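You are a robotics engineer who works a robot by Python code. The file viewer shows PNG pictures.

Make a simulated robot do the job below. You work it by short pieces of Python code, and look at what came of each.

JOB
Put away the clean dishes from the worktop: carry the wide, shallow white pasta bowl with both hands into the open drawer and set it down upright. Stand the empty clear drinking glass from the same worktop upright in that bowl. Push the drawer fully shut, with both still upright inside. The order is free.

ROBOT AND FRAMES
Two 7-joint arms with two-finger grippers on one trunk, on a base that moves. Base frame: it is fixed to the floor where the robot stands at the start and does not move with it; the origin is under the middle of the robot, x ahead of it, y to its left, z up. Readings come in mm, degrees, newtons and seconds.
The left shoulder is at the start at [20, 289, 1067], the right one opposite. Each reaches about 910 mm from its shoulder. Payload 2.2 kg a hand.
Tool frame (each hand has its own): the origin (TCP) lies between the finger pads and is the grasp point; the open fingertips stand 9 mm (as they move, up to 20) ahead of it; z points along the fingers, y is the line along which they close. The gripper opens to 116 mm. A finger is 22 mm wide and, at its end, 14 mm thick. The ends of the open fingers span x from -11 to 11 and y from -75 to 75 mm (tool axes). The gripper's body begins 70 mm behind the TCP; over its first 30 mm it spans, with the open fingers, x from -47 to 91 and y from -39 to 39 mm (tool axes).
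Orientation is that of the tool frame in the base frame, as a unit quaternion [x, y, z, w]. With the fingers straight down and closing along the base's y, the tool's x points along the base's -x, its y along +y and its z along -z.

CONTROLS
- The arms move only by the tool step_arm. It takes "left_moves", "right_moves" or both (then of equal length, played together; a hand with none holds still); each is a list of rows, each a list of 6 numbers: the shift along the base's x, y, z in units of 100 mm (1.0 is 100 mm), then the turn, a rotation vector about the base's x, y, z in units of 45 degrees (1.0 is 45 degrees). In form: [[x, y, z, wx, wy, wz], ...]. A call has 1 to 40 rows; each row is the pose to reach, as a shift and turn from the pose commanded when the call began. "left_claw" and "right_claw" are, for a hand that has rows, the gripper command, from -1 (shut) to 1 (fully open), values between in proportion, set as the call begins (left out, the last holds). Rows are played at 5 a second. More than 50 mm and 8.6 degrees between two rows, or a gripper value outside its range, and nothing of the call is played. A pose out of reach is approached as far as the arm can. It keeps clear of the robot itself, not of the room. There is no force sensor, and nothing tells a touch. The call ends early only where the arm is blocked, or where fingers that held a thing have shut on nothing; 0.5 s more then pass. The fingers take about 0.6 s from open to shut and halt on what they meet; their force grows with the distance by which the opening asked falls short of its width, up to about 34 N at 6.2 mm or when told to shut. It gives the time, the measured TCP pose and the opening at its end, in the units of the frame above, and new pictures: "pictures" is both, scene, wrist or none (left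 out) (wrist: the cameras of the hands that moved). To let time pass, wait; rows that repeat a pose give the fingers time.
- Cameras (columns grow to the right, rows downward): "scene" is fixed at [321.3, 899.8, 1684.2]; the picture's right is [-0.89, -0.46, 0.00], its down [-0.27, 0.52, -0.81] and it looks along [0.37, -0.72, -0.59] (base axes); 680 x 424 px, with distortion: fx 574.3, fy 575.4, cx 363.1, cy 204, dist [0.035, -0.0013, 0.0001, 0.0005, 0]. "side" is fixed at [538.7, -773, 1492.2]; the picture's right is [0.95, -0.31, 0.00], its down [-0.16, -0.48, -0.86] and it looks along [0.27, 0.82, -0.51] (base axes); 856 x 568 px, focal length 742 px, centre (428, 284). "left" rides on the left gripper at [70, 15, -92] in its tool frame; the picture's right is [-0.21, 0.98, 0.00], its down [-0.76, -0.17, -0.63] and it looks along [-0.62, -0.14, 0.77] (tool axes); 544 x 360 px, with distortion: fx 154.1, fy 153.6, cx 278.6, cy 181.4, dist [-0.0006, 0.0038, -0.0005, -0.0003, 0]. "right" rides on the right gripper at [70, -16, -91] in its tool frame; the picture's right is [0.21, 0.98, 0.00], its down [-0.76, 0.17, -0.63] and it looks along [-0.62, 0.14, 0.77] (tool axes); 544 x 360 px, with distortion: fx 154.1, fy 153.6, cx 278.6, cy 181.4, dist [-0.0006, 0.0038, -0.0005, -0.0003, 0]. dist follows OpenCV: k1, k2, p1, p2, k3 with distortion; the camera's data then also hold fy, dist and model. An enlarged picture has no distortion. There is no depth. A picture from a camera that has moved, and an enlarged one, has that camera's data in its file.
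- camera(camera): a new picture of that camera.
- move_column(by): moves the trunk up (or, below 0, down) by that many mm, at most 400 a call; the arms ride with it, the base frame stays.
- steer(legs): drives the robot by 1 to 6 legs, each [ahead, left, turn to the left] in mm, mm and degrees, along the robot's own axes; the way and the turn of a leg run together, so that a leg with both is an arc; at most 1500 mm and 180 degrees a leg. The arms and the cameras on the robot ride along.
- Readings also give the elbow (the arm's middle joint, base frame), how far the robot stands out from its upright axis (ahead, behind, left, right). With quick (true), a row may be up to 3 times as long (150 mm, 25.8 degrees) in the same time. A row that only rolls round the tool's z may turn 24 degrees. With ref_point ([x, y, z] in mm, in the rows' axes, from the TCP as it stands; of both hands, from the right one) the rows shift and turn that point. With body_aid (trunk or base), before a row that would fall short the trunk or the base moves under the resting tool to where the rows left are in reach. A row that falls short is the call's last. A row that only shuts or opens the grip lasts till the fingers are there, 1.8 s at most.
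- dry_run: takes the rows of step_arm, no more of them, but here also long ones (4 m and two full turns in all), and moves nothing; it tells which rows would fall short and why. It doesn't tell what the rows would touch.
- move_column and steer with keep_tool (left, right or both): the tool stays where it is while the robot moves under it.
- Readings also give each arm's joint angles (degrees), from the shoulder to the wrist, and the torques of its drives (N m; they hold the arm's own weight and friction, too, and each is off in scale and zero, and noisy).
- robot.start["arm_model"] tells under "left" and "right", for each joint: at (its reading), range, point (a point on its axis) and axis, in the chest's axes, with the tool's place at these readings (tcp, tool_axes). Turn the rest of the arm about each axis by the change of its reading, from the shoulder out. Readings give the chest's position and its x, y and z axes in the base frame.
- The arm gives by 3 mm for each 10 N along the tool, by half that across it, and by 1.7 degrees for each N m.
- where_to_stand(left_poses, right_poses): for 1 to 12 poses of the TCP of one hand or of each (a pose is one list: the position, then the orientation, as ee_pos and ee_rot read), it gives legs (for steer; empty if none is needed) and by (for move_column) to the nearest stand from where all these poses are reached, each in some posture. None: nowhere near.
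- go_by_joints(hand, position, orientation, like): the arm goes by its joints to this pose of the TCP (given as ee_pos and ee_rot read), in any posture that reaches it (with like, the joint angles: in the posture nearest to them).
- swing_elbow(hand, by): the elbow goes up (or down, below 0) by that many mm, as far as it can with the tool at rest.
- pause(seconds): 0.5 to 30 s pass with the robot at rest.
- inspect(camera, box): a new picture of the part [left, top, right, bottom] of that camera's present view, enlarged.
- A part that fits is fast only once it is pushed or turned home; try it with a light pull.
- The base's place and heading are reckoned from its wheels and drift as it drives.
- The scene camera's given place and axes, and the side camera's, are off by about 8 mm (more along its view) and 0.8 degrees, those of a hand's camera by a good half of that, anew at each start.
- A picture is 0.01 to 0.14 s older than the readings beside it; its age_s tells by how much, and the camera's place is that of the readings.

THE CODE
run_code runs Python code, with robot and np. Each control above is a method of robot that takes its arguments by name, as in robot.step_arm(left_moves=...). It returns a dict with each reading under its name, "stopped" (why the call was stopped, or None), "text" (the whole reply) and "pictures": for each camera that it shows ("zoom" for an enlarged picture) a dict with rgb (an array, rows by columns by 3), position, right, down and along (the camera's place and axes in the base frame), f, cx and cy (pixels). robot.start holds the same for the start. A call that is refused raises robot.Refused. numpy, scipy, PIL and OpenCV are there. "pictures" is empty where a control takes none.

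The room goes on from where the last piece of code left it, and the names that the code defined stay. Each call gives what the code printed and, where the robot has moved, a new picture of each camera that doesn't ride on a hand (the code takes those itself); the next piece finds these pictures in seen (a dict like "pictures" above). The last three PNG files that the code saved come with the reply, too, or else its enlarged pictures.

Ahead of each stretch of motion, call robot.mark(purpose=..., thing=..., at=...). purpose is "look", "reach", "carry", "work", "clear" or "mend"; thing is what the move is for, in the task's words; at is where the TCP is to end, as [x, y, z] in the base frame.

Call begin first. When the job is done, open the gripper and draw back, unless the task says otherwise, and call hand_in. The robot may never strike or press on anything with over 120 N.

Request:
begin()

```text
The code runs in /workdir/runs/start0.
clock: 0.0
left_ee_pos: [520.0, 149.5, 1185.9]
left_ee_rot: [0.0, 1.0, 0.0, -0.001]
left_gripper_width: 114.6
left_joint angles: [156.5, -5.3, 15.9, 69.6, -1.6, -86.2, 16.8]
left_joint torques: [17.85, 3.74, 0.66, -8.88, 0.0, 0.05, -0.01]
left_elbow: [191.1, 245.1, 1388.1]
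right_ee_pos: [437.5, -182.8, 1220.7]
right_ee_rot: [0.0, 1.0, 0.0, -0.001]
right_gripper_width: 114.2
right_joint angles: [168.5, 5.3, 23.9, 84.5, -9.5, -86.9, 23.1]
right_joint torques: [12.8, 1.82, 2.37, -9.11, 0.01, -0.07, 0.01]
right_elbow: [122.3, -309.7, 1418.7]
trunk travel left (down, up): [-210.0, 280.0]
robot x, y, heading: [-3.0, 3.7, -0.1]
stands out: [568.0, 292.0, 351.0, 379.0]
chest position: [4.4, 0.3, 1065.5]
chest axes: [[1.0, 0.0, -0.0035], [0.0, 1.0, 0.0004], [0.0035, -0.0004, 1.0]]
at 0 s; pictures: scene, side
```

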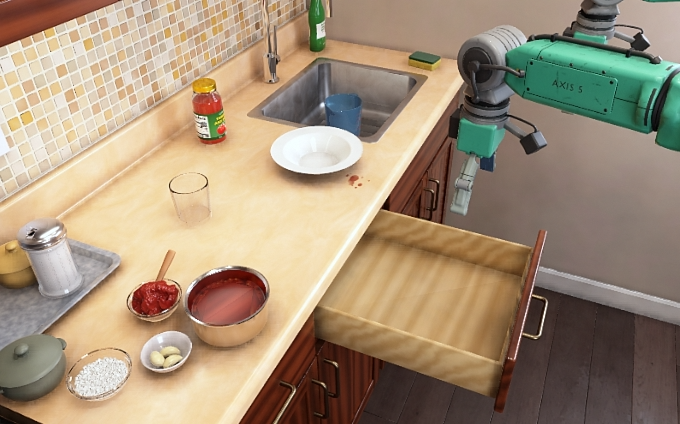

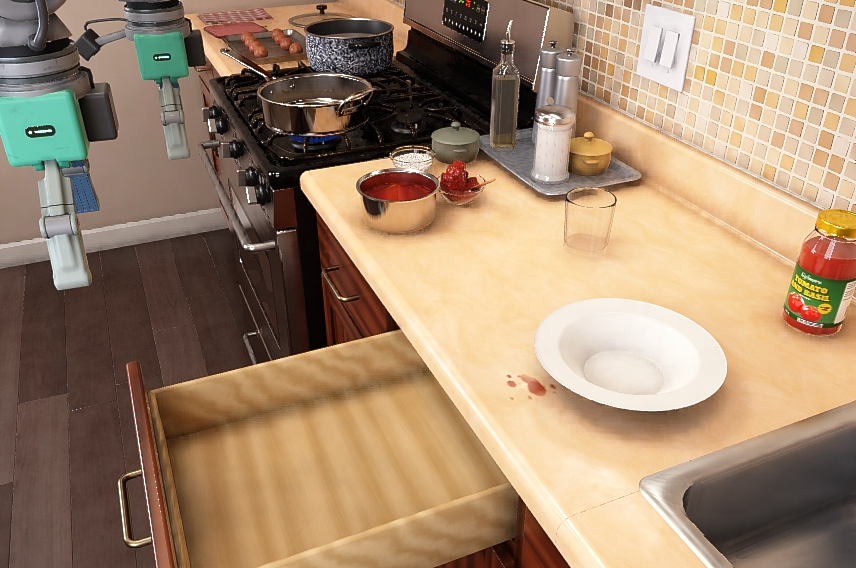

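```python
print(robot.start.keys())
print(robot.start['arm_model'])
for k,v in robot.start['pictures'].items():
    print(k,{a:b for a,b in v.items() if a!='rgb'})
from PIL import Image
P0={}
for c in ['scene','side','left','right']:
    r=robot.camera(camera=c)
    P0[c]=r['pictures'][c]
    print(c,{a:b for a,b in P0[c].items() if a!='rgb'})
Image.fromarray(P0['left']['rgb']).resize((1088,720),Image.LANCZOS).save('l.png')
Image.fromarray(P0['right']['rgb']).resize((1088,720),Image.LANCZOS).save('r.png')
```

```text
dict_keys(['stopped', 'text', 'clock', 'left_ee_pos', 'left_ee_rot', 'left_gripper_width', 'left_joint angles', 'left_joint torques', 'left_elbow', 'right_ee_pos', 'right_ee_rot', 'right_gripper_width', 'right_joint angles', 'right_joint torques', 'right_elbow', 'trunk travel left (down, up)', 'robot x, y, heading', 'stands out', 'chest position', 'chest axes', 'pictures', 'arm_model'])
{'left': {'at': [156.5, -5.34, 15.9, 69.64, -1.59, -86.21, 16.79], 'range': [[-66.0, 170.0], [-23.0, 147.0], [-147.0, 147.0], [2.0, 144.0], [-164.0, 164.0], [-115.0, 115.0], [-172.0, 172.0]], 'point': [[16.3, 216.1, 1.0], [16.3, 289.0, 1.0], [59.3, 278.9, 100.8], [187.0, 246.7, 321.2], [291.8, 216.0, 345.9], [510.1, 150.2, 332.2], [510.5, 150.1, 277.2]], 'axis': [[0.0, -1.0, 0.0004], [-0.9184, 0.0002, 0.3955], [-0.3938, 0.0928, -0.9145], [0.287, 0.9576, -0.0265], [-0.9557, 0.2882, 0.0603], [-0.2888, -0.9574, -0.0013], [-0.006, 0.0005, 1.0]], 'slides': [False, False, False, False, False, False, False], 'tcp': [511.4, 150.1, 124.6], 'tool_axes': [[-1.0, -0.0001, -0.006], [-0.0001, 1.0, -0.0005], [0.006, -0.0005, -1.0]]}, 'right': {'at': [168.46, 5.34, 23.88, 84.45, -9.53, -86.94, 23.14], 'range': [[-66.0, 170.0], [-23.0, 147.0], [-147.0, 147.0], [2.0, 144.0], [-164.0, 164.0],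 [-115.0, 115.0], [-172.0, 172.0]], 'point': [[16.3, -215.2, 1.2], [16.3, -288.1, 1.2], [37.7, -298.3, 107.8], [115.8, -309.3, 352.1], [218.0, -271.2, 377.8], [427.9, -181.6, 366.8], [428.2, -181.6, 311.8]], 'axis': [[0.0, -1.0, 0.0004], [0.9805, -0.0001, -0.1966], [0.1958, -0.0927, 0.9763], [-0.3802, 0.9105, 0.1627], [0.9186, 0.3922, -0.048], [0.3928, -0.9196, 0.0026], [0.0059, -0.0003, -1.0]], 'slides': [False, False, False, False, False, False, False], 'tcp': [429.1, -181.7, 159.2], 'tool_axes': [[-1.0, 0.0001, -0.0059], [0.0001, 1.0, -0.0003], [0.0059, -0.0003, -1.0]]}}
scene {'position': array([ 321.3,  899.8, 1684.2]), 'right': array([-0.8875, -0.4607,  0.    ]), 'down': array([-0.27  ,  0.5202, -0.8102]), 'along': array([ 0.3733, -0.7191, -0.5861]), 'f': 574.3, 'cx': 363.1, 'cy': 204.0, 'fy': 575.4, 'dist': array([ 0.035 , -0.0013,  0.0001,  0.0005,  0.    ]), 'model': 'radial', 'age_s': 0.026}
right {'position': array([ 367.5, -197. , 1312.1]), 'right': array([-0.2147,  0.9766,  0.0016]), 'down': array([0.7572, 0.1654, 0.6319]), 'along': array([ 0.6168,  0.1369, -0.7751]), 'f': 154.1, 'cx': 278.6, 'cy': 181.4, 'fy': 153.6, 'dist': array([-0.0006,  0.0038, -0.0005, -0.0003,  0.    ]), 'model': 'radial', 'age_s': 0.021}
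left {'position': array([ 450.5,  165.6, 1279.3]), 'right': array([ 2.165e-01,  9.763e-01, -2.000e-04]), 'down': array([ 0.757 , -0.1678,  0.6316]), 'along': array([ 0.6165, -0.1369, -0.7753]), 'f': 154.1, 'cx': 278.6, 'cy': 181.4, 'fy': 153.6, 'dist': array([-0.0006,  0.0038, -0.0005, -0.0003,  0.    ]), 'model': 'radial', 'age_s': 0.044}
side {'position': array([ 538.7, -773. , 1492.2]), 'right': array([ 0.9503, -0.3114,  0.    ]), 'down': array([-0.1586, -0.4839, -0.8606]), 'along': array([ 0.268 ,  0.8178, -0.5093]), 'f': 742.5, 'cx': 428.0, 'cy': 284.0, 'age_s': 0.022}
scene {'position': array([ 321.3,  899.8, 1684.2]), 'right': array([-0.8875, -0.4607,  0.    ]), 'down': array([-0.27  ,  0.5202, -0.8102]), 'along': array([ 0.3733, -0.7191, -0.5861]), 'f': 574.3, 'cx': 363.1, 'cy': 204.0, 'fy': 575.4, 'dist': array([ 0.035 , -0.0013,  0.0001,  0.0005,  0.    ]), 'model': 'radial', 'age_s': 0.026}
side {'position': array([ 538.7, -773. , 1492.2]), 'right': array([ 0.9503, -0.3114,  0.    ]), 'down': array([-0.1586, -0.4839, -0.8606]), 'along': array([ 0.268 ,  0.8178, -0.5093]), 'f': 742.5, 'cx': 428.0, 'cy': 284.0, 'age_s': 0.022}
left {'position': array([ 450.5,  165.6, 1279.3]), 'right': array([ 2.165e-01,  9.763e-01, -2.000e-04]), 'down': array([ 0.757 , -0.1678,  0.6316]), 'along': array([ 0.6165, -0.1369, -0.7753]), 'f': 154.1, 'cx': 278.6, 'cy': 181.4, 'fy': 153.6, 'dist': array([-0.0006,  0.0038, -0.0005, -0.0003,  0.    ]), 'model': 'radial', 'age_s': 0.044}
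right {'position': array([ 367.5, -197. , 1312.1]), 'right': array([-0.2147,  0.9766,  0.0016]), 'down': array([0.7572, 0.1654, 0.6319]), 'along': array([ 0.6168,  0.1369, -0.7751]), 'f': 154.1, 'cx': 278.6, 'cy': 181.4, 'fy': 153.6, 'dist': array([-0.0006,  0.0038, -0.0005, -0.0003,  0.    ]), 'model': 'radial', 'age_s': 0.021}
at 0 s; pictures: l.png, r.png
```

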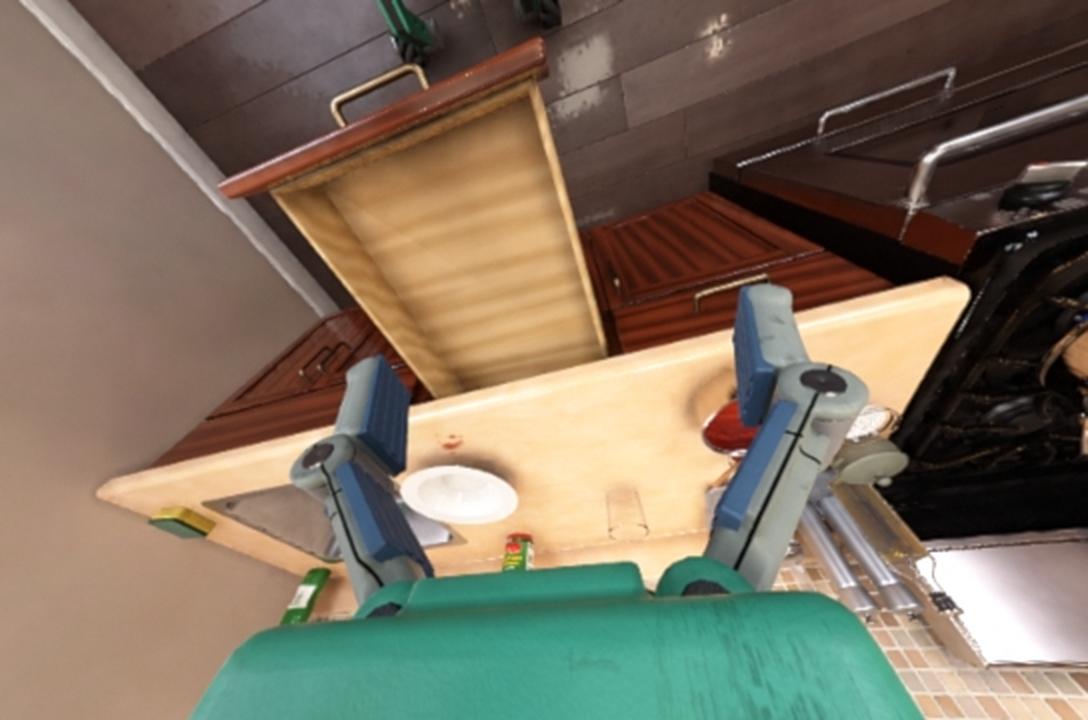

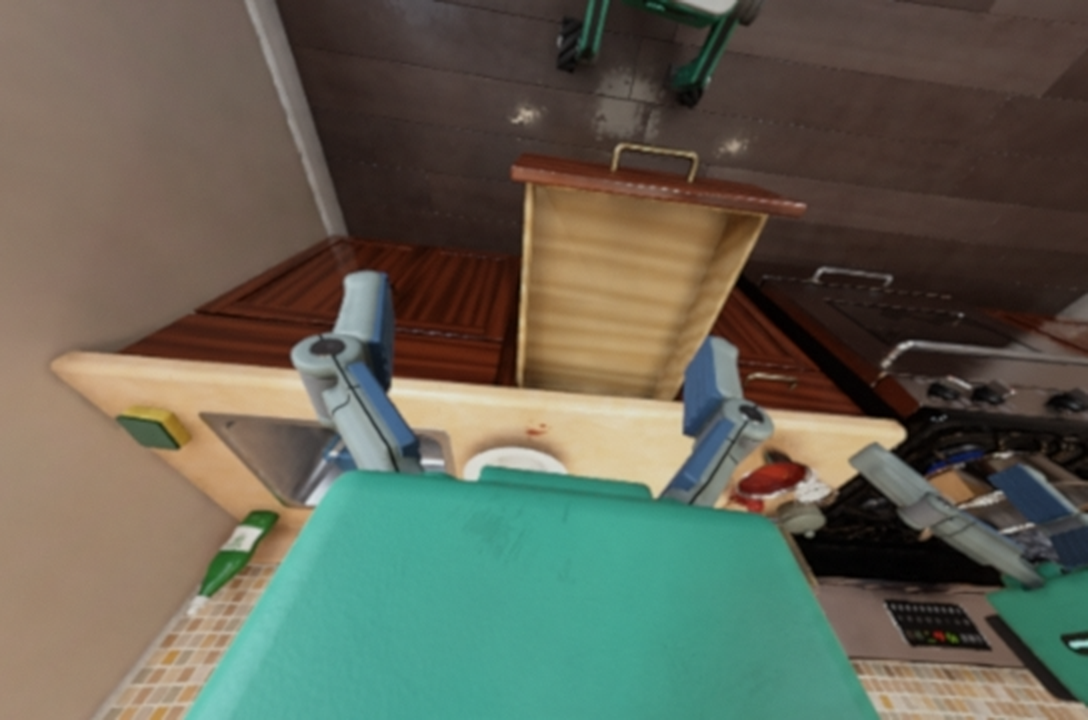

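```python
import cv2
def ray(c,u,v):
    fx=c['f']; fy=c.get('fy',fx)
    if 'dist' in c and c['dist'] is not None:
        K=np.array([[fx,0,c['cx']],[0,fy,c['cy']],[0,0,1.]])
        x,y=cv2.undistortPoints(np.array([[[u,v]]],float),K,np.array(c['dist'],float))[0,0]
    else:
        x=(u-c['cx'])/fx;y=(v-c['cy'])/fy
    d=np.array(c['right'])*x+np.array(c['down'])*y+np.array(c['along'])
    return np.array(c['position'],float),d/np.linalg.norm(d)
def proj(c,P):
    P=np.atleast_2d(np.array(P,float))-np.array(c['position'])
    X=np.stack([P@np.array(c['right']),P@np.array(c['down']),P@np.array(c['along'])],1)
    fx=c['f']; fy=c.get('fy',fx)
    K=np.array([[fx,0,c['cx']],[0,fy,c['cy']],[0,0,1.]])
    d=np.array(c['dist'],float) if 'dist' in c and c['dist'] is not None else np.zeros(5)
    return cv2.projectPoints(X,np.zeros(3),np.zeros(3),K,d)[0][:,0]
def tri(*obs):
    A=np.zeros((3,3));b=np.zeros(3);R=[]
    for c,u,v in obs:
        o,d=ray(c,u,v);M=np.eye(3)-np.outer(d,d);A+=M;b+=M@o;R.append((o,M))
    p=np.linalg.solve(A,b)
    return p.round(1),[round(float(np.linalg.norm(M@(p-o))),1) for o,M in R]
def onz(c,u,v,z):
    o,d=ray(c,u,v);return (o+d*(z-o[2])/d[2]).round(1)
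def zoom(cam,box,name=None):
    r=robot.inspect(camera=cam,box=box);z=r['pictures']['zoom']
    if name: Image.fromarray(z['rgb']).save(name)
    return z
Zb1=zoom('scene',[256,106,376,196],'a.png')
Zb2=zoom('side',[515,270,745,440],'b.png')
Zb3=zoom('left',[185,215,275,275],'c.png')
for z in (Zb1,Zb2,Zb3): print(z['rgb'].shape,{a:b for a,b in z.items() if a!='rgb'})
```

```text
(423, 680, 3) {'position': array([ 321.3,  899.8, 1684.2]), 'right': array([-0.8875, -0.4607,  0.    ]), 'down': array([-0.27  ,  0.5202, -0.8102]), 'along': array([ 0.3733, -0.7191, -0.5861]), 'f': 2711.2, 'cx': 562.0, 'cy': 461.1, 'age_s': 0.026}
(568, 856, 3) {'position': array([ 538.7, -773. , 1492.2]), 'right': array([ 0.9503, -0.3114,  0.    ]), 'down': array([-0.1586, -0.4839, -0.8606]), 'along': array([ 0.268 ,  0.8178, -0.5093]), 'f': 2481.0, 'cx': -246.9, 'cy': 46.8, 'age_s': 0.022}
(358, 544, 3) {'position': array([ 450.5,  165.6, 1279.3]), 'right': array([ 2.165e-01,  9.763e-01, -2.000e-04]), 'down': array([ 0.757 , -0.1678,  0.6316]), 'along': array([ 0.6165, -0.1369, -0.7753]), 'f': 917.4, 'cx': 560.9, 'cy': -201.0, 'age_s': 0.044}
at 0 s; pictures: a.png, b.png, c.png
```

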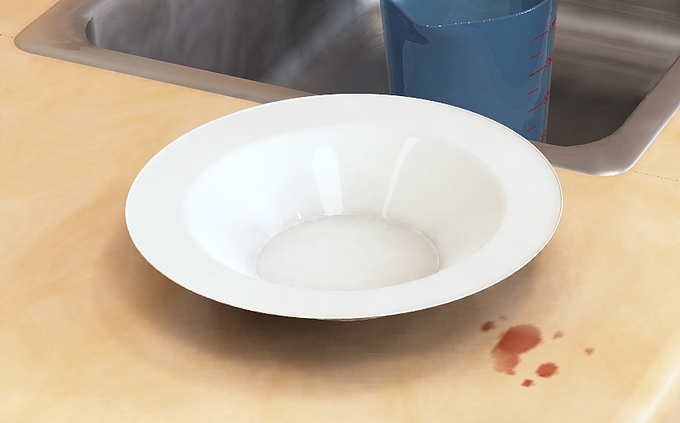

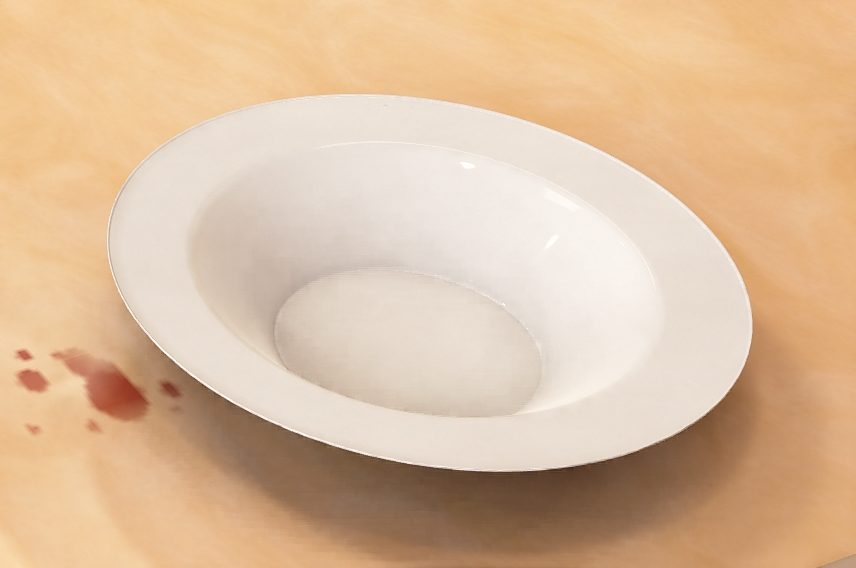

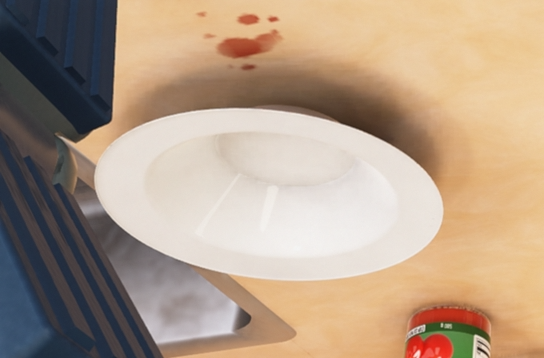

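```python
Zg1=zoom('scene',[135,160,245,235],'a.png')
Zg2=zoom('side',[520,175,660,270],'b.png')
Zg3=zoom('left',[270,228,360,288],'c.png')
```

```text
at 0 s; pictures: a.png, b.png, c.png
```

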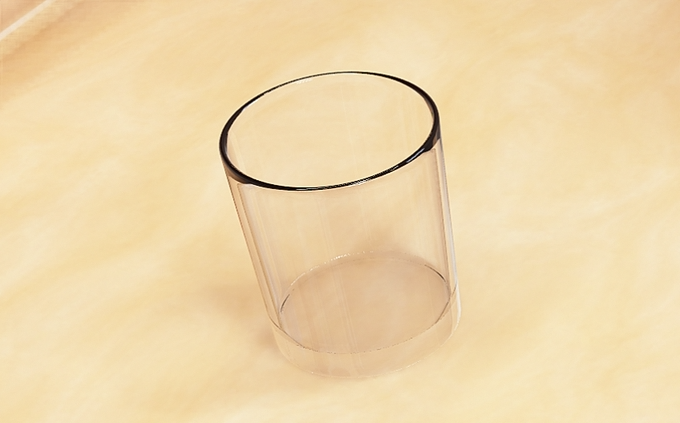

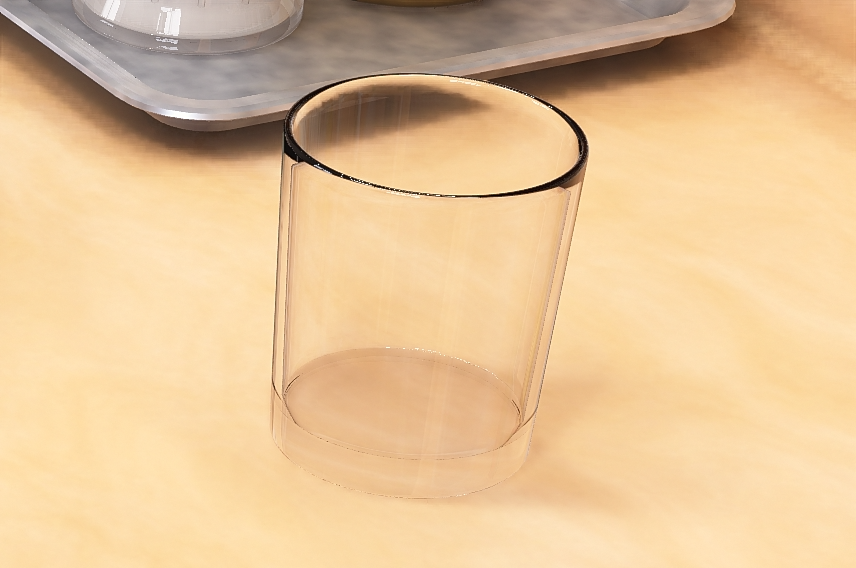

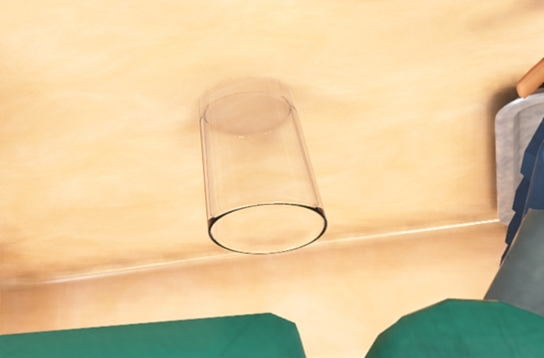

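```python
Zd1=zoom('scene',[290,195,590,420],'a.png')
Zd2=zoom('side',[100,300,560,568],'b.png')
Zd3=zoom('right',[235,60,425,215],'c.png')
```

```text
at 0 s; pictures: a.png, b.png, c.png
```

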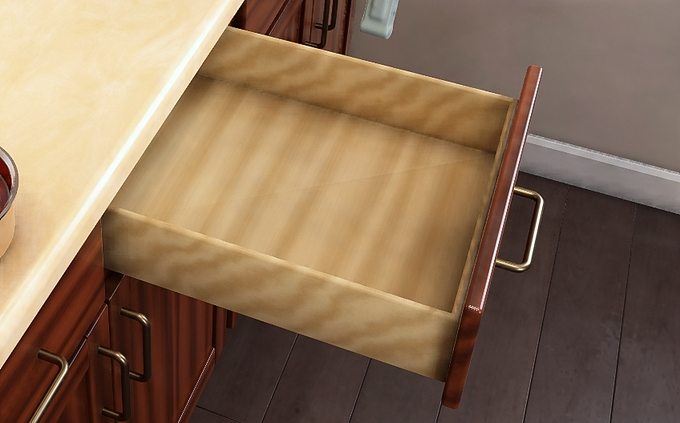

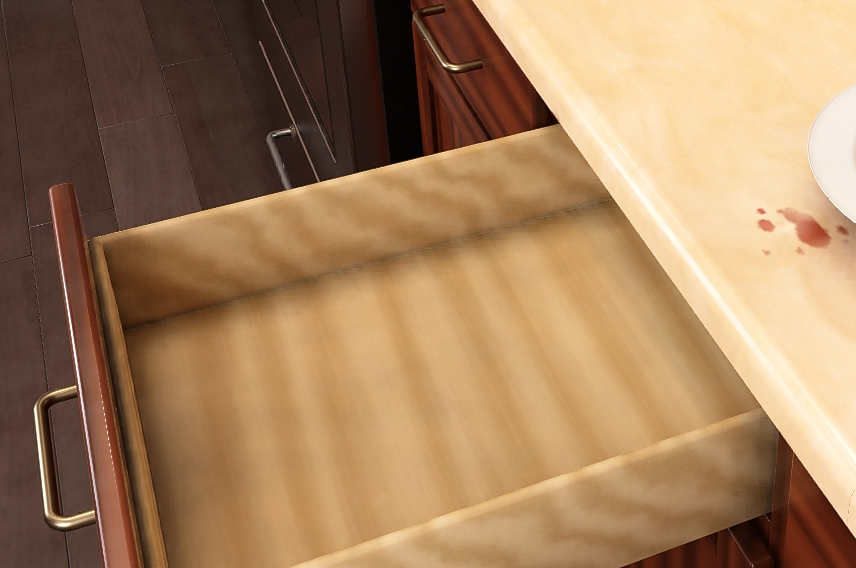

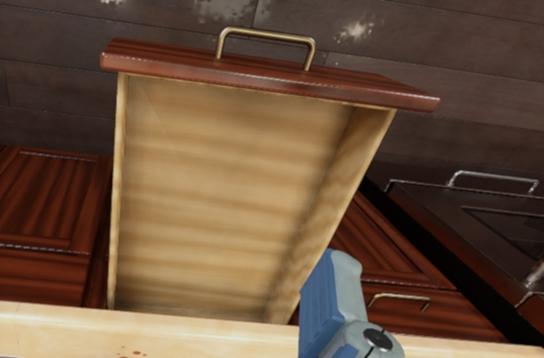

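```python
print('stain big',tri((Zb1,520,339),(Zb2,115,395),(Zb3,237,47)))
print('stain 2',tri((Zb1,547,370),(Zb2,32,380),(Zb3,248,19)))
print('stain 3',tri((Zb1,527,383),(Zb2,23,354),(Zb3,273,19)))
print('stain 4',tri((Zb1,589,351),(Zb2,33,429),(Zb3,201,14)))
print('glass top',tri((Zg1,330,131),(Zg2,436,135),(Zg3,267,228)))
print('drawer inner corner top left-front',tri((Zd1,452,312),(Zd2,103,240),(Zd3,388,112)))
Zd4=zoom('left',[100,10,320,205],'a.png')
Zd5=zoom('left',[200,10,310,80],'b.png')
Zd6=zoom('left',[100,60,210,130],'c.png')
```

```text
stain big (array([ 884.5, -136.9,  920.5]), [9.4, 2.8, 7.9])
stain 2 (array([ 859.6, -118.6,  919.8]), [9.4, 2.8, 7.8])
stain 3 (array([ 862.9, -103.4,  919.9]), [9.3, 2.6, 7.9])
stain 4 (array([ 848.6, -144.4,  919.8]), [9.6, 2.7, 8.1])
glass top (array([1117.5,  167.6, 1012.1]), [7.4, 2.2, 6.4])
drawer inner corner top left-front (array([423.7, 146.2, 804.5]), [4.2, 9.8, 9.3])
at 0 s; pictures: a.png, b.png, c.png
```

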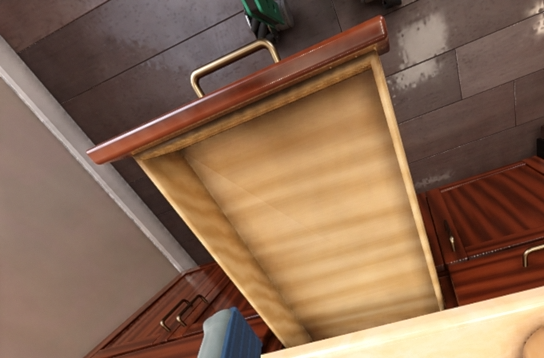

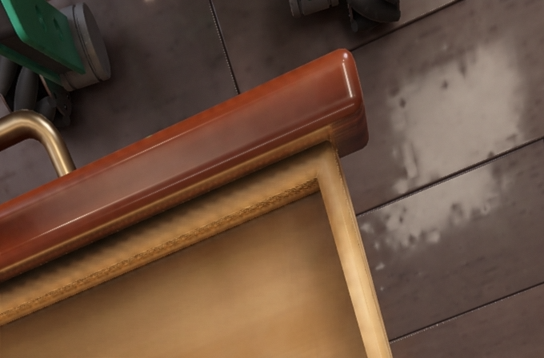

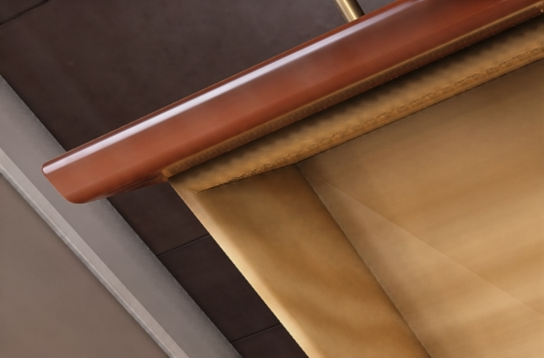

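```python
Zf1=zoom('scene',[410,140,530,220],'a.png')
Zf2=zoom('side',[0,180,150,300],'b.png')
Zf3=zoom('side',[105,75,245,170],'c.png')
L=np.array(robot.start['left_ee_pos']);R=np.array(robot.start['right_ee_pos'])
for z,T in ((Zf1,L),(Zf2,R),(Zf3,L)):
    print(proj(z,[T+[sx*11,sy*y,-9] for sy in (1,-1) for y in (57.3,71.3) for sx in (1,-1)]).round(0).tolist())
```

```text
[[238.0, 317.0], [312.0, 338.0], [221.0, 343.0], [295.0, 364.0], [367.0, 129.0], [435.0, 147.0], [381.0, 109.0], [448.0, 125.0]]
[[468.0, 180.0], [339.0, 196.0], [472.0, 149.0], [345.0, 165.0], [431.0, 479.0], [280.0, 501.0], [425.0, 522.0], [271.0, 545.0]]
[[496.0, 317.0], [389.0, 328.0], [493.0, 297.0], [388.0, 308.0], [522.0, 501.0], [404.0, 514.0], [526.0, 526.0], [407.0, 539.0]]
at 0 s; pictures: a.png, b.png, c.png
```

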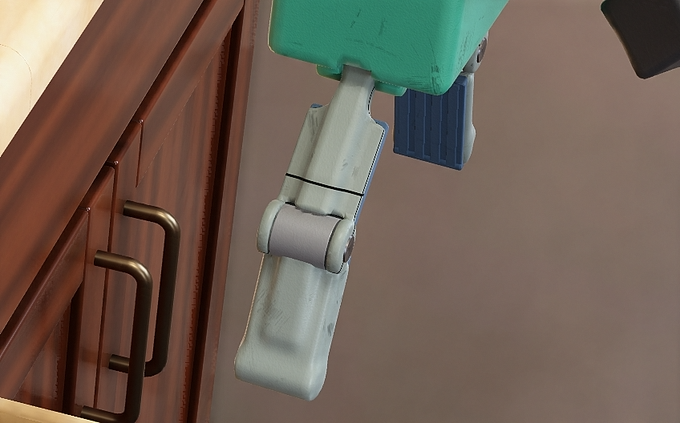

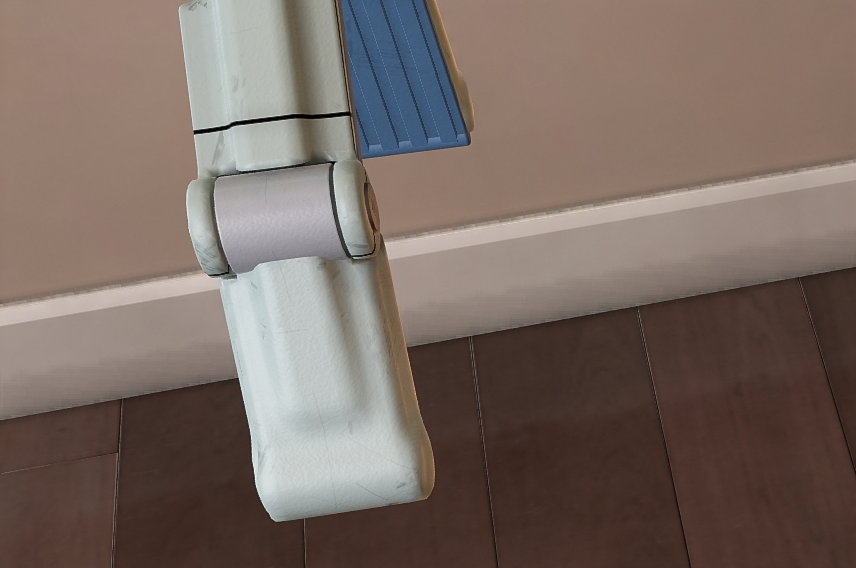

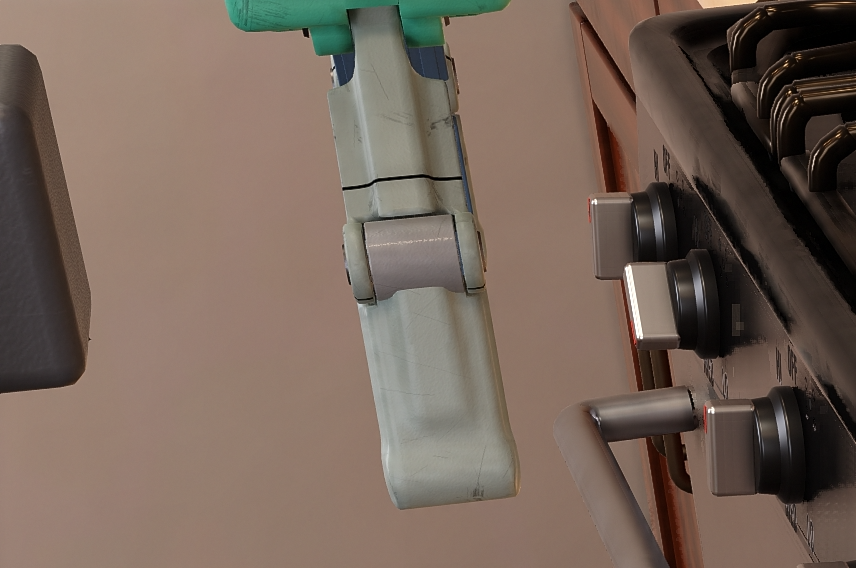

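```python
Ze1=zoom('scene',[460,330,570,415],'a.png')
Ze2=zoom('scene',[480,220,590,300],'b.png')
Ze3=zoom('side',[100,350,240,450],'c.png')
```

```text
at 0 s; pictures: a.png, b.png, c.png
```

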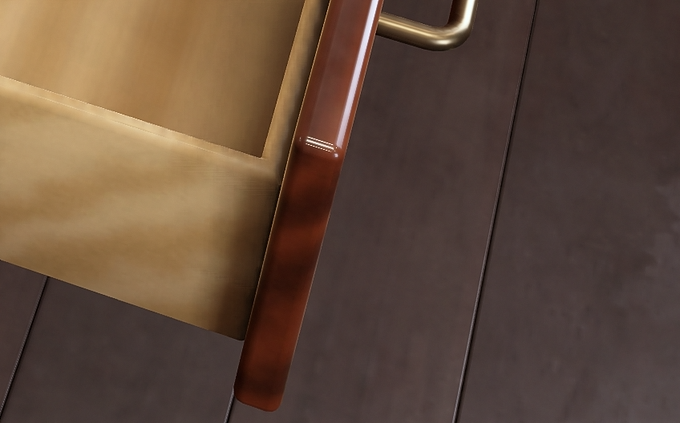

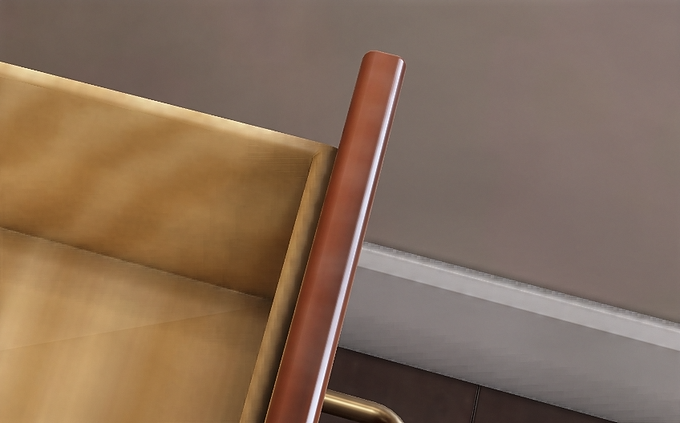

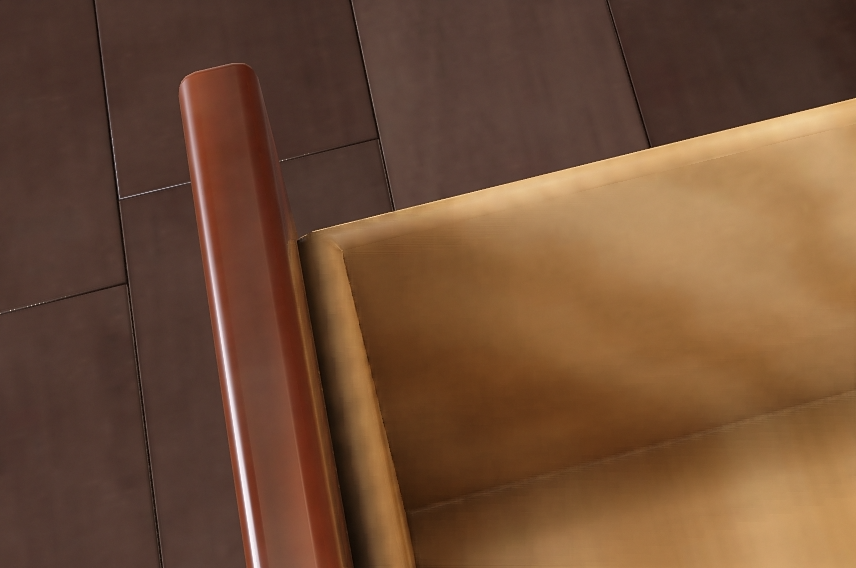

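```python
Ze4=zoom('right',[240,65,330,125],'a.png')
Ze5=zoom('right',[325,70,415,130],'b.png')
Ze6=zoom('right',[215,180,305,240],'c.png')
```

```text
at 0 s; pictures: a.png, b.png, c.png
```

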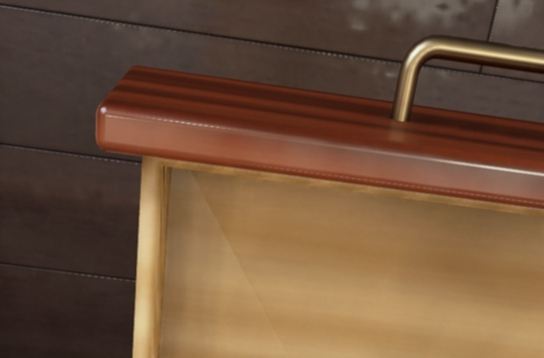

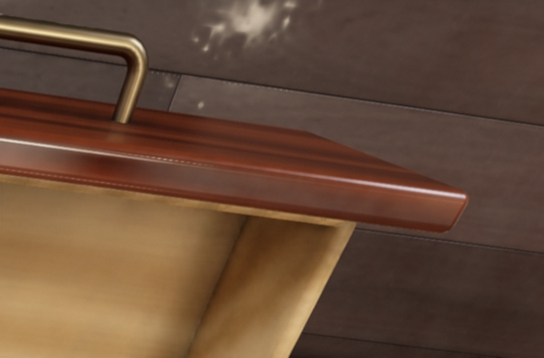

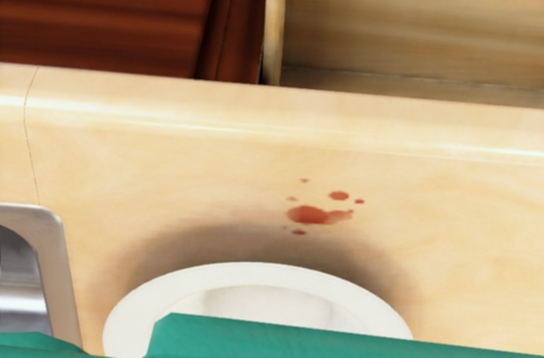

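```python
Zp1=zoom('left',[150,170,250,240]);Zp2=zoom('left',[335,135,445,220])
Zp3=zoom('right',[135,128,235,200]);Zp4=zoom('right',[310,160,410,230])
from scipy.spatial.transform import Rotation as Rot
def padpts(r,h):
    Rm=Rot.from_quat(r[h+'_ee_rot']).as_matrix();T=np.array(r[h+'_ee_pos']);w=r[h+'_gripper_width']/2
    return np.array([T+Rm@[sx*11,sy*w,9] for sy in (-1,1) for sx in (1,-1)])
def draw(z,pts,col=(255,0,0),im=None,rad=2):
    im=z['rgb'].copy() if im is None else im
    for p in proj(z,pts):
        if abs(p).max()<1e4: cv2.circle(im,(int(round(p[0])),int(round(p[1]))),rad,col,-1)
    return im
a=[draw(z,padpts(robot.start,h)) for z,h in ((Zp1,'left'),(Zp2,'left'),(Zp3,'right'),(Zp4,'right'))]
print([x.shape for x in a])
for z,h in ((Zp1,'left'),(Zp2,'left'),(Zp3,'right'),(Zp4,'right')): print(proj(z,padpts(robot.start,h)).round(0).tolist())
def hcat(ims):
    H=max(i.shape[0] for i in ims)
    return np.hstack([np.pad(i,((0,H-i.shape[0]),(0,0),(0,0))) for i in ims])
Image.fromarray(hcat(a[:2])).save('a.png');Image.fromarray(hcat(a[2:])).save('b.png')
```

```text
[(358, 544, 3), (358, 544, 3), (358, 544, 3), (358, 544, 3)]
[[303.0, 8.0], [366.0, 106.0], [1051.0, -137.0], [1040.0, -10.0]]
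[[-499.0, 154.0], [-447.0, 235.0], [117.0, 34.0], [108.0, 139.0]]
[[349.0, 83.0], [362.0, 208.0], [1086.0, 222.0], [1025.0, 319.0]]
[[-540.0, -78.0], [-526.0, 50.0], [217.0, 65.0], [155.0, 164.0]]
at 0 s; pictures: a.png, b.png
```

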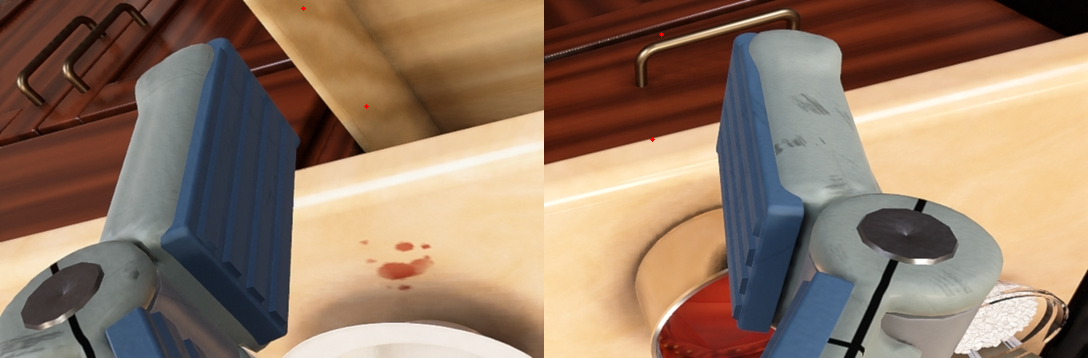

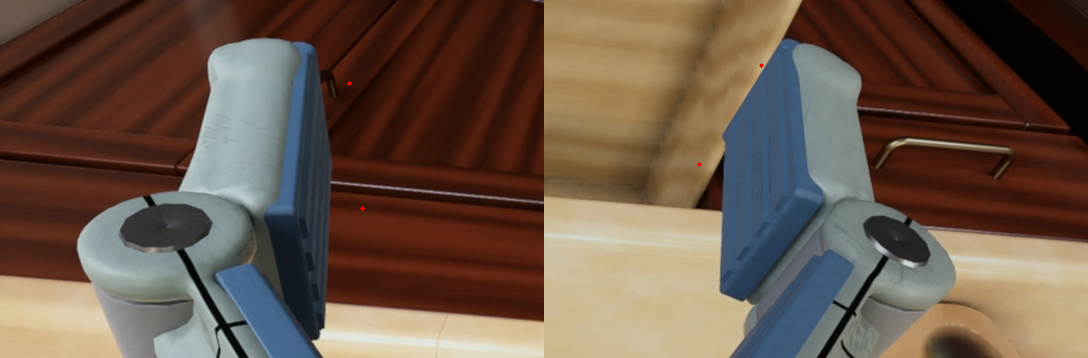

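```python
from scipy.optimize import least_squares
for z in (Zb1,Zg1,Zd1,Zf1,Ze1,Ze2,P0['scene']): z['cam']='scene'
for z in (Zb2,Zg2,Zd2,Zf2,Zf3,Ze3,P0['side']): z['cam']='side'
for z in (Zb3,Zg3,Zd4,Zd5,Zd6,Zp1,Zp2,P0['left']): z['cam']='left'
for z in (Zd3,Ze4,Ze5,Ze6,Zp3,Zp4,P0['right']): z['cam']='right'
CAMS=['scene','side','left','right']
COR={c:np.zeros(6) for c in CAMS}
def fix(c,cor=None):
    p=(cor or COR)[c['cam']]
    A=np.stack([c['right'],c['down'],c['along']],1).astype(float)
    B=A@Rot.from_rotvec(np.radians(p[3:])).as_matrix()
    d=dict(c);d['position']=np.array(c['position'])+A@p[:3];d['right'],d['down'],d['along']=B.T
    return d
PL=padpts(robot.start,'left');PR=padpts(robot.start,'right')
known=[(Zp1,227,38,PL[0]),(Zp1,300,137,PL[1]),(Zp2,193,34,PL[2]),(Zp2,172,145,PL[3]),
 (Zp3,316,45,PR[0]),(Zp3,332,172,PR[1]),(Zp4,241,38,PR[2]),(Zp4,179,137,PR[3]),
 (Zf1,462,170,PL[0]),(Zf1,394,152,PL[1]),(Zf2,470,144,PR[3])]
lm={'s1':[(Zb1,520,339),(Zb2,117,396),(Zb3,237,47),(Ze6,307,214)],
's2':[(Zb1,547,370),(Zb2,32,380),(Zb3,248,19),(Ze6,338,195)],
's3':[(Zb1,527,383),(Zb2,23,354),(Zb3,273,19),(Ze6,359,201)],
's4':[(Zb1,589,351),(Zb2,33,429),(Zb3,201,14),(Ze6,304,180)],
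'gt':[(Zg1,330,131),(Zg2,436,135),(Zg3,267,228)],
'dLF':[(Ze1,262,157),(Ze3,343,250),(Zd5,317,178)],
'dRF':[(Ze2,315,152),(Zd6,200,191)],
'pL':[(Ze1,320,145),(Ze3,215,68),(Ze5,455,212)],
'pR':[(Ze2,384,54),(Ze4,101,130)],
'hL':[(Ze1,456,38),(Zd2,41,403),(Ze5,138,46),(Zd5,35,120)],
'hR':[(Zd1,540,197),(Zd2,53,524),(Ze4,422,48),(Zd4,194,76)],
'fL':[(Zf3,459,503)],'fR':[(Zf2,352,510)]}
def BA(known,lm,show=True):
    names=[k for k in lm if len(lm[k])>1]
    x0=np.concatenate([np.concatenate([COR[c] for c in CAMS])]+[tri(*[(fix(c),u,v) for c,u,v in lm[k]])[0] for k in names])
    def err(c,u,v,P,cor):
        o,d=ray(fix(c,cor),u,v);w=P-o;return w-d*(w@d)
    def res(x):
        cor={c:x[6*i:6*i+6] for i,c in enumerate(CAMS)};r=[]
        for c in CAMS:
            s=1 if c in('scene','side') else .6
            r+=list(cor[c]/(s*np.array([6,6,14,.6,.6,.6])))
        for c,u,v,P in known: r+=list(err(c,u,v,P,cor)/(0.7 if c['cam'] in('left','right') else 1.5))
        for i,k in enumerate(names):
            for c,u,v in lm[k]: r+=list(err(c,u,v,x[24+3*i:27+3*i],cor)/1.0)
        return np.array(r)
    s=least_squares(res,x0,loss='soft_l1',f_scale=2)
    for i,c in enumerate(CAMS): COR[c]=s.x[6*i:6*i+6]
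    pts={k:s.x[24+3*i:27+3*i] for i,k in enumerate(names)}
    if show:
        for c in CAMS: print(c,COR[c].round(2))
        for k in names: print(k,pts[k].round(1),[round(float(np.linalg.norm(err(c,u,v,pts[k],COR))),1) for c,u,v in lm[k]])
        print([round(float(np.linalg.norm(err(c,u,v,P,COR))),1) for c,u,v,P in known])
    return pts
pts=BA(known,lm)
print(proj(fix(Zf3),[L+[0,-73,-9]]),proj(fix(Zf2),[R+[0,-73,-9]]))
```

```text
scene [ 1.09 -8.82 31.65 -0.14 -0.18 -0.35]
side [-7.44 -2.54 12.66 -0.75  0.56 -0.21]
left [ 0.05 -3.93 21.22  0.12  0.06 -0.09]
right [-0.03  2.98  7.54 -0.57 -0.02  0.29]
s1 [ 887.4 -137.   912.9] [0.3, 0.5, 0.6, 0.8]
s2 [ 862.5 -119.1  912.7] [0.2, 0.2, 0.3, 0.4]
s3 [ 865.6 -104.1  912.9] [0.2, 0.3, 0.3, 0.3]
s4 [ 851.7 -144.2  912.8] [0.3, 0.2, 0.5, 0.3]
gt [1116.4  162.  1002.2] [0.8, 0.6, 1.4]
dLF [433.9 136.  804.8] [0.7, 0.2, 0.9]
dRF [ 464.9 -205.   809.8] [0.5, 0.5]
pL [411.6 158.7 849.6] [0.1, 0.5, 0.5]
pR [ 449.6 -235.2  849.1] [0.6, 0.6]
hL [385.3  13.2 772.9] [0.4, 0.2, 0.3, 0.6]
hR [395.7 -96.7 773.9] [1.2, 1.8, 1.4, 1.4]
[1.4, 1.5, 1.0, 1.6, 0.6, 1.1, 0.8, 1.2, 1.6, 1.4, 5.9]
[[434.74201646 470.52203531]] [[314.4554587 505.1560997]]
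at 0 s; pictures: none, as the robot has not moved
```

```python
def fitcircle(obs,x0,fixz=None,fixxy=None):
    def res(x):
        z=x[2] if fixz is None else fixz
        c0=x[:2] if fixxy is None else np.array(fixxy)
        r=[]
        for c,P in obs:
            cc=fix(c)
            for u,v in P:
                o,d=ray(cc,u,v);p=o+d*(z-o[2])/d[2];r.append(np.linalg.norm(p[:2]-c0)-x[3])
        return np.array(r)
    s=least_squares(res,x0,loss='soft_l1');return s.x.round(1),np.abs(s.fun).mean().round(2),np.abs(s.fun).max().round(2)
rim=[(Zb1,[(125,212),(350,93),(563,200),(330,319),(160,151),(240,110),(480,113),(540,153),(530,261),(440,304),(230,305),(150,263)]),
(Zb2,[(107,240),(360,94),(752,325),(510,471),(150,154),(240,109),(500,114),(640,174),(720,246),(700,419),(600,461),(380,458),(240,406),(150,339)]),
(Zb3,[(94,180),(230,108),(443,210),(310,280),(135,130),(350,127),(410,160),(400,262),(200,267),(130,231)]),
(Ze6,[(104,340),(250,262),(150,281),(350,283),(400,316)])]
print('rim',fitcircle(rim,[985,-190,960,110]))
inner=[(Zb1,[(183,213),(505,203),(330,290),(250,277),(450,267),(340,126)]),(Zb2,[(188,250),(370,142),(662,310),(480,417),(560,187),(620,235),(300,377),(600,392)]),(Zb3,[(145,183),(245,132),(398,208),(300,258)])]
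print('inner',fitcircle(inner,[985,-190,960,80]))
bot=[(Zb1,[(256,265),(350,215),(439,258),(290,227),(410,226)]),(Zb2,[(275,325),(380,267),(542,365),(500,304),(310,283),(520,410)]),(Zb3,[(216,145),(295,186),(358,165),(250,177)])]
print('bottom',fitcircle(bot,[985,-190,930,50]))
gt=[(Zg1,[(219,148),(345,71),(440,120),(310,191),(270,88),(400,168)]),(Zg2,[(284,125),(410,73),(588,150),(460,197),(340,176),(530,95)]),(Zg3,[(208,232),(270,202),(327,222),(265,254)])]
print('glass top',fitcircle(gt,[1116,162,1002,40]))
gb=[(Zg1,[(350,378),(275,340),(461,310),(420,357),(305,370)]),(Zg2,[(420,498),(271,430),(531,450),(330,481),(490,487)]),(Zg3,[(245,77),(199,105),(292,95)])]
print('glass bot',fitcircle(gb,[1116,162,913,40]),fitcircle(gb,[1116,162,913,40],fixz=913))
print('foot',fitcircle([(Zb1,[(325,320),(350,321),(375,319)]),(Zb3,[(260,106),(285,105),(320,113)])],[985,-190,913,50],fixz=913,fixxy=fitcircle(rim,[985,-190,960,110])[0][:2]))
# drawer
th=np.radians(5.5);EX=np.array([np.cos(th),np.sin(th),0]);EY=np.array([-np.sin(th),np.cos(th),0])
def onplane(c,u,v,P,n):
    o,d=ray(fix(c),u,v);return o+d*((P-o)@n)/(d@n)
def D(p): return np.array([p@EX,p@EY,p[2]]).round(1)
for k in pts: print(k,D(pts[k]))
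print('floor at left wall',[D(onplane(c,u,v,pts['dLF'],EY)) for c,u,v in [(Ze3,410,511),(Ze3,850,392),(Zd2,610,203),(Ze5,246,218),(Ze5,190,350)]])
print('floor at right wall',[D(onplane(c,u,v,pts['dRF'],EY)) for c,u,v in [(Ze2,272,299),(Ze2,5,228),(Zd6,298,167),(Zd6,428,355),(Zd1,200,76)]])
print('top left wall',[D(onz(fix(c),u,v,807)) for c,u,v in [(Zd2,558,125),(Zd2,100,237),(Zd1,110,206),(Zd4,443,308)]])
print('top right wall',[D(onz(fix(c),u,v,807)) for c,u,v in [(Zd2,760,408),(Zd2,295,565),(Zd1,230,27),(Ze6,268,84)]])
print('worktop edge',[D(onz(fix(c),u,v,z)) for z in (905,880) for c,u,v in [(Ze6,10,63),(Ze6,535,108),(Zd4,270,353),(Zd4,540,286),(Zd2,560,124),(Zd2,850,530),(Zd1,240,5),(Zd1,5,360)]])
print('panel bottom',D(onplane(Ze1,257,408,pts['pL'],EY)))
```

```text
rim (array([ 997.8, -150.7,  957.4,  113. ]), np.float64(0.67), np.float64(2.23))
inner (array([ 998. , -150.4,  954.5,   83. ]), np.float64(0.36), np.float64(1.22))
bottom (array([ 978.1, -178.3,  945.7,   45.6]), np.float64(13.36), np.float64(49.48))
glass top (array([1116.3,  161.9, 1003.1,   39.2]), np.float64(1.03), np.float64(4.99))
glass bot (array([1117.7,  161.6,  913.8,   34.5]), np.float64(0.68), np.float64(2.39)) (array([1118.1,  161.8,  914.4,   34. ]), np.float64(0.87), np.float64(2.29))
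foot (array([ 985. , -192.2,  913. ,   47.4]), np.float64(0.3), np.float64(0.86))
s1 [ 870.2 -221.5  912.9]
s2 [ 847.1 -201.2  912.7]
s3 [ 851.6 -186.6  912.9]
s4 [ 833.9 -225.2  912.8]
gt [1126.8   54.3 1002.2]
dLF [444.9  93.8 804.8]
dRF [ 443.1 -248.6  809.8]
pL [424.9 118.5 849.6]
pR [ 425.  -277.2  849.1]
hL [384.8 -23.8 772.9]
hR [ 384.6 -134.1  773.9]
floor at left wall [array([446. ,  93.8, 716.9]), array([560.5,  93.8, 717. ]), array([868.2,  93.8, 712.3]), array([461.7,  93.8, 721.7]), array([540.4,  93.8, 724.4])]
floor at right wall [array([ 446.7, -248.6,  721.4]), array([ 569.8, -248.6,  722.2]), array([ 446.1, -248.6,  726.3]), array([ 567.1, -248.6,  728.9]), array([ 850.9, -248.6,  722.5])]
top left wall [array([821.2, 100.1, 807. ]), array([444.1, 100.4, 807. ]), array([818.6,  93.5, 807. ]), array([836.1,  98.7, 807. ])]
top right wall [array([ 820.6, -254.2,  807. ]), array([ 512.3, -252.9,  807. ]), array([ 814.2, -263.4,  807. ]), array([ 852.2, -258. ,  807. ])]
worktop edge [array([ 754.5, -407. ,  905. ]), array([757.2, -85.1, 905. ]), array([ 763. , -216.5,  905. ]), array([761.5, 249.2, 905. ]), array([771.1, -29.9, 905. ]), array([ 770. , -425.6,  905. ]), array([ 773.9, -185.7,  905. ]), array([776.9, 370.2, 905. ]), array([ 779.2, -417.9,  880. ]), array([782.2, -76. , 880. ]), array([ 783.2, -240.1,  880. ]), array([781.7, 258.4, 880. ]), array([784.4,   3.4, 880. ]), array([ 783.3, -409.3,  880. ]), array([ 785.5, -219. ,  880. ]), array([788.6, 355.2, 880. ])]
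panel bottom [425.2 118.5 692.6]
at 0 s; pictures: none, as the robot has not moved
```

```python
print('bottom',fitcircle(bot,[998,-150,920,48]))
a=zoom('right',[240,0,420,110],'a.png');a['cam']='right';Zr=a
b=zoom('left',[160,0,320,100],'b.png');b['cam']='left'
for u,v in [(285,22),(345,47),(375,5)]: print(onz(fix(P0['right']),u,v,50))
print('wall',[D(onz(fix(P0['scene']),u,v,0)) for u,v in [(540,287),(678,323)]],[D(onz(fix(P0['right']),u,v,0)) for u,v in [(137,0),(174,117)]])
def toolR(alpha,beta,yaw):
    # alpha>0: hand body leans to +y ; beta>0: fingers point ahead
    return Rot.from_euler('z',yaw,degrees=True)*Rot.from_euler('x',-alpha,degrees=True)*Rot.from_euler('y',-beta,degrees=True)*Rot.from_quat([0,1,0,0])
print(toolR(20,30,0).as_matrix().round(2))
BC=np.array([997.9,-150.6,913.]);DC=615*EX-77*EY+[0,0,720]
print(DC)
for beta in (0,20,35,50):
    lp=[list(BC+97*EY+[0,0,47])+list(toolR(20,beta,5.5).as_quat())]
    rp=[list(BC-97*EY+[0,0,47])+list(toolR(-20,beta,5.5).as_quat())]
    r=robot.where_to_stand(left_poses=lp,right_poses=rp);print(beta,r['text'])
    lp+=[list(DC+97*EY+[0,0,47])+list(toolR(20,beta,5.5).as_quat())]
    rp+=[list(DC-97*EY+[0,0,47])+list(toolR(-20,beta,5.5).as_quat())]
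    r=robot.where_to_stand(left_poses=lp,right_poses=rp);print(beta,r['text'])
```

```text
bottom (array([ 998.7, -150.2,  918.8,   48.5]), np.float64(0.52), np.float64(1.85))
[ 232.7 -182.7   50. ]
[258.8 203.   50. ]
[ 70.5 279.2  50. ]
wall [array([  390.3, -1036.7,     0. ]), array([ -122. , -1041.1,     0. ])] [array([  227.8, -1023.7,     0. ]), array([  849.7, -1024.8,     0. ])]
[[-0.87  0.    0.5 ]
 [-0.17  0.94 -0.3 ]
 [-0.47 -0.34 -0.81]]
[619.54878494 -17.70036947 720.        ]
0 legs: [[525.0, -375.0, 0.0], [0.0, 0.0, 15.0]]
by: 0.0
0 legs: [[450.0, -375.0, 0.0], [0.0, 0.0, 15.0]]
by: 100.0
20 legs: [[525.0, -375.0, 0.0]]
by: 0.0
20 legs: [[450.0, -375.0, 0.0], [0.0, 0.0, 15.0]]
by: 0.0
35 legs: [[300.0, -150.0, 0.0]]
by: 0.0
35 legs: [[300.0, -150.0, 0.0]]
by: 100.0
50 legs: [[300.0, -150.0, 0.0]]
by: 0.0
50 legs: [[300.0, -75.0, 0.0]]
by: 100.0
at 0 s; pictures: scene, side, a.png, b.png
```

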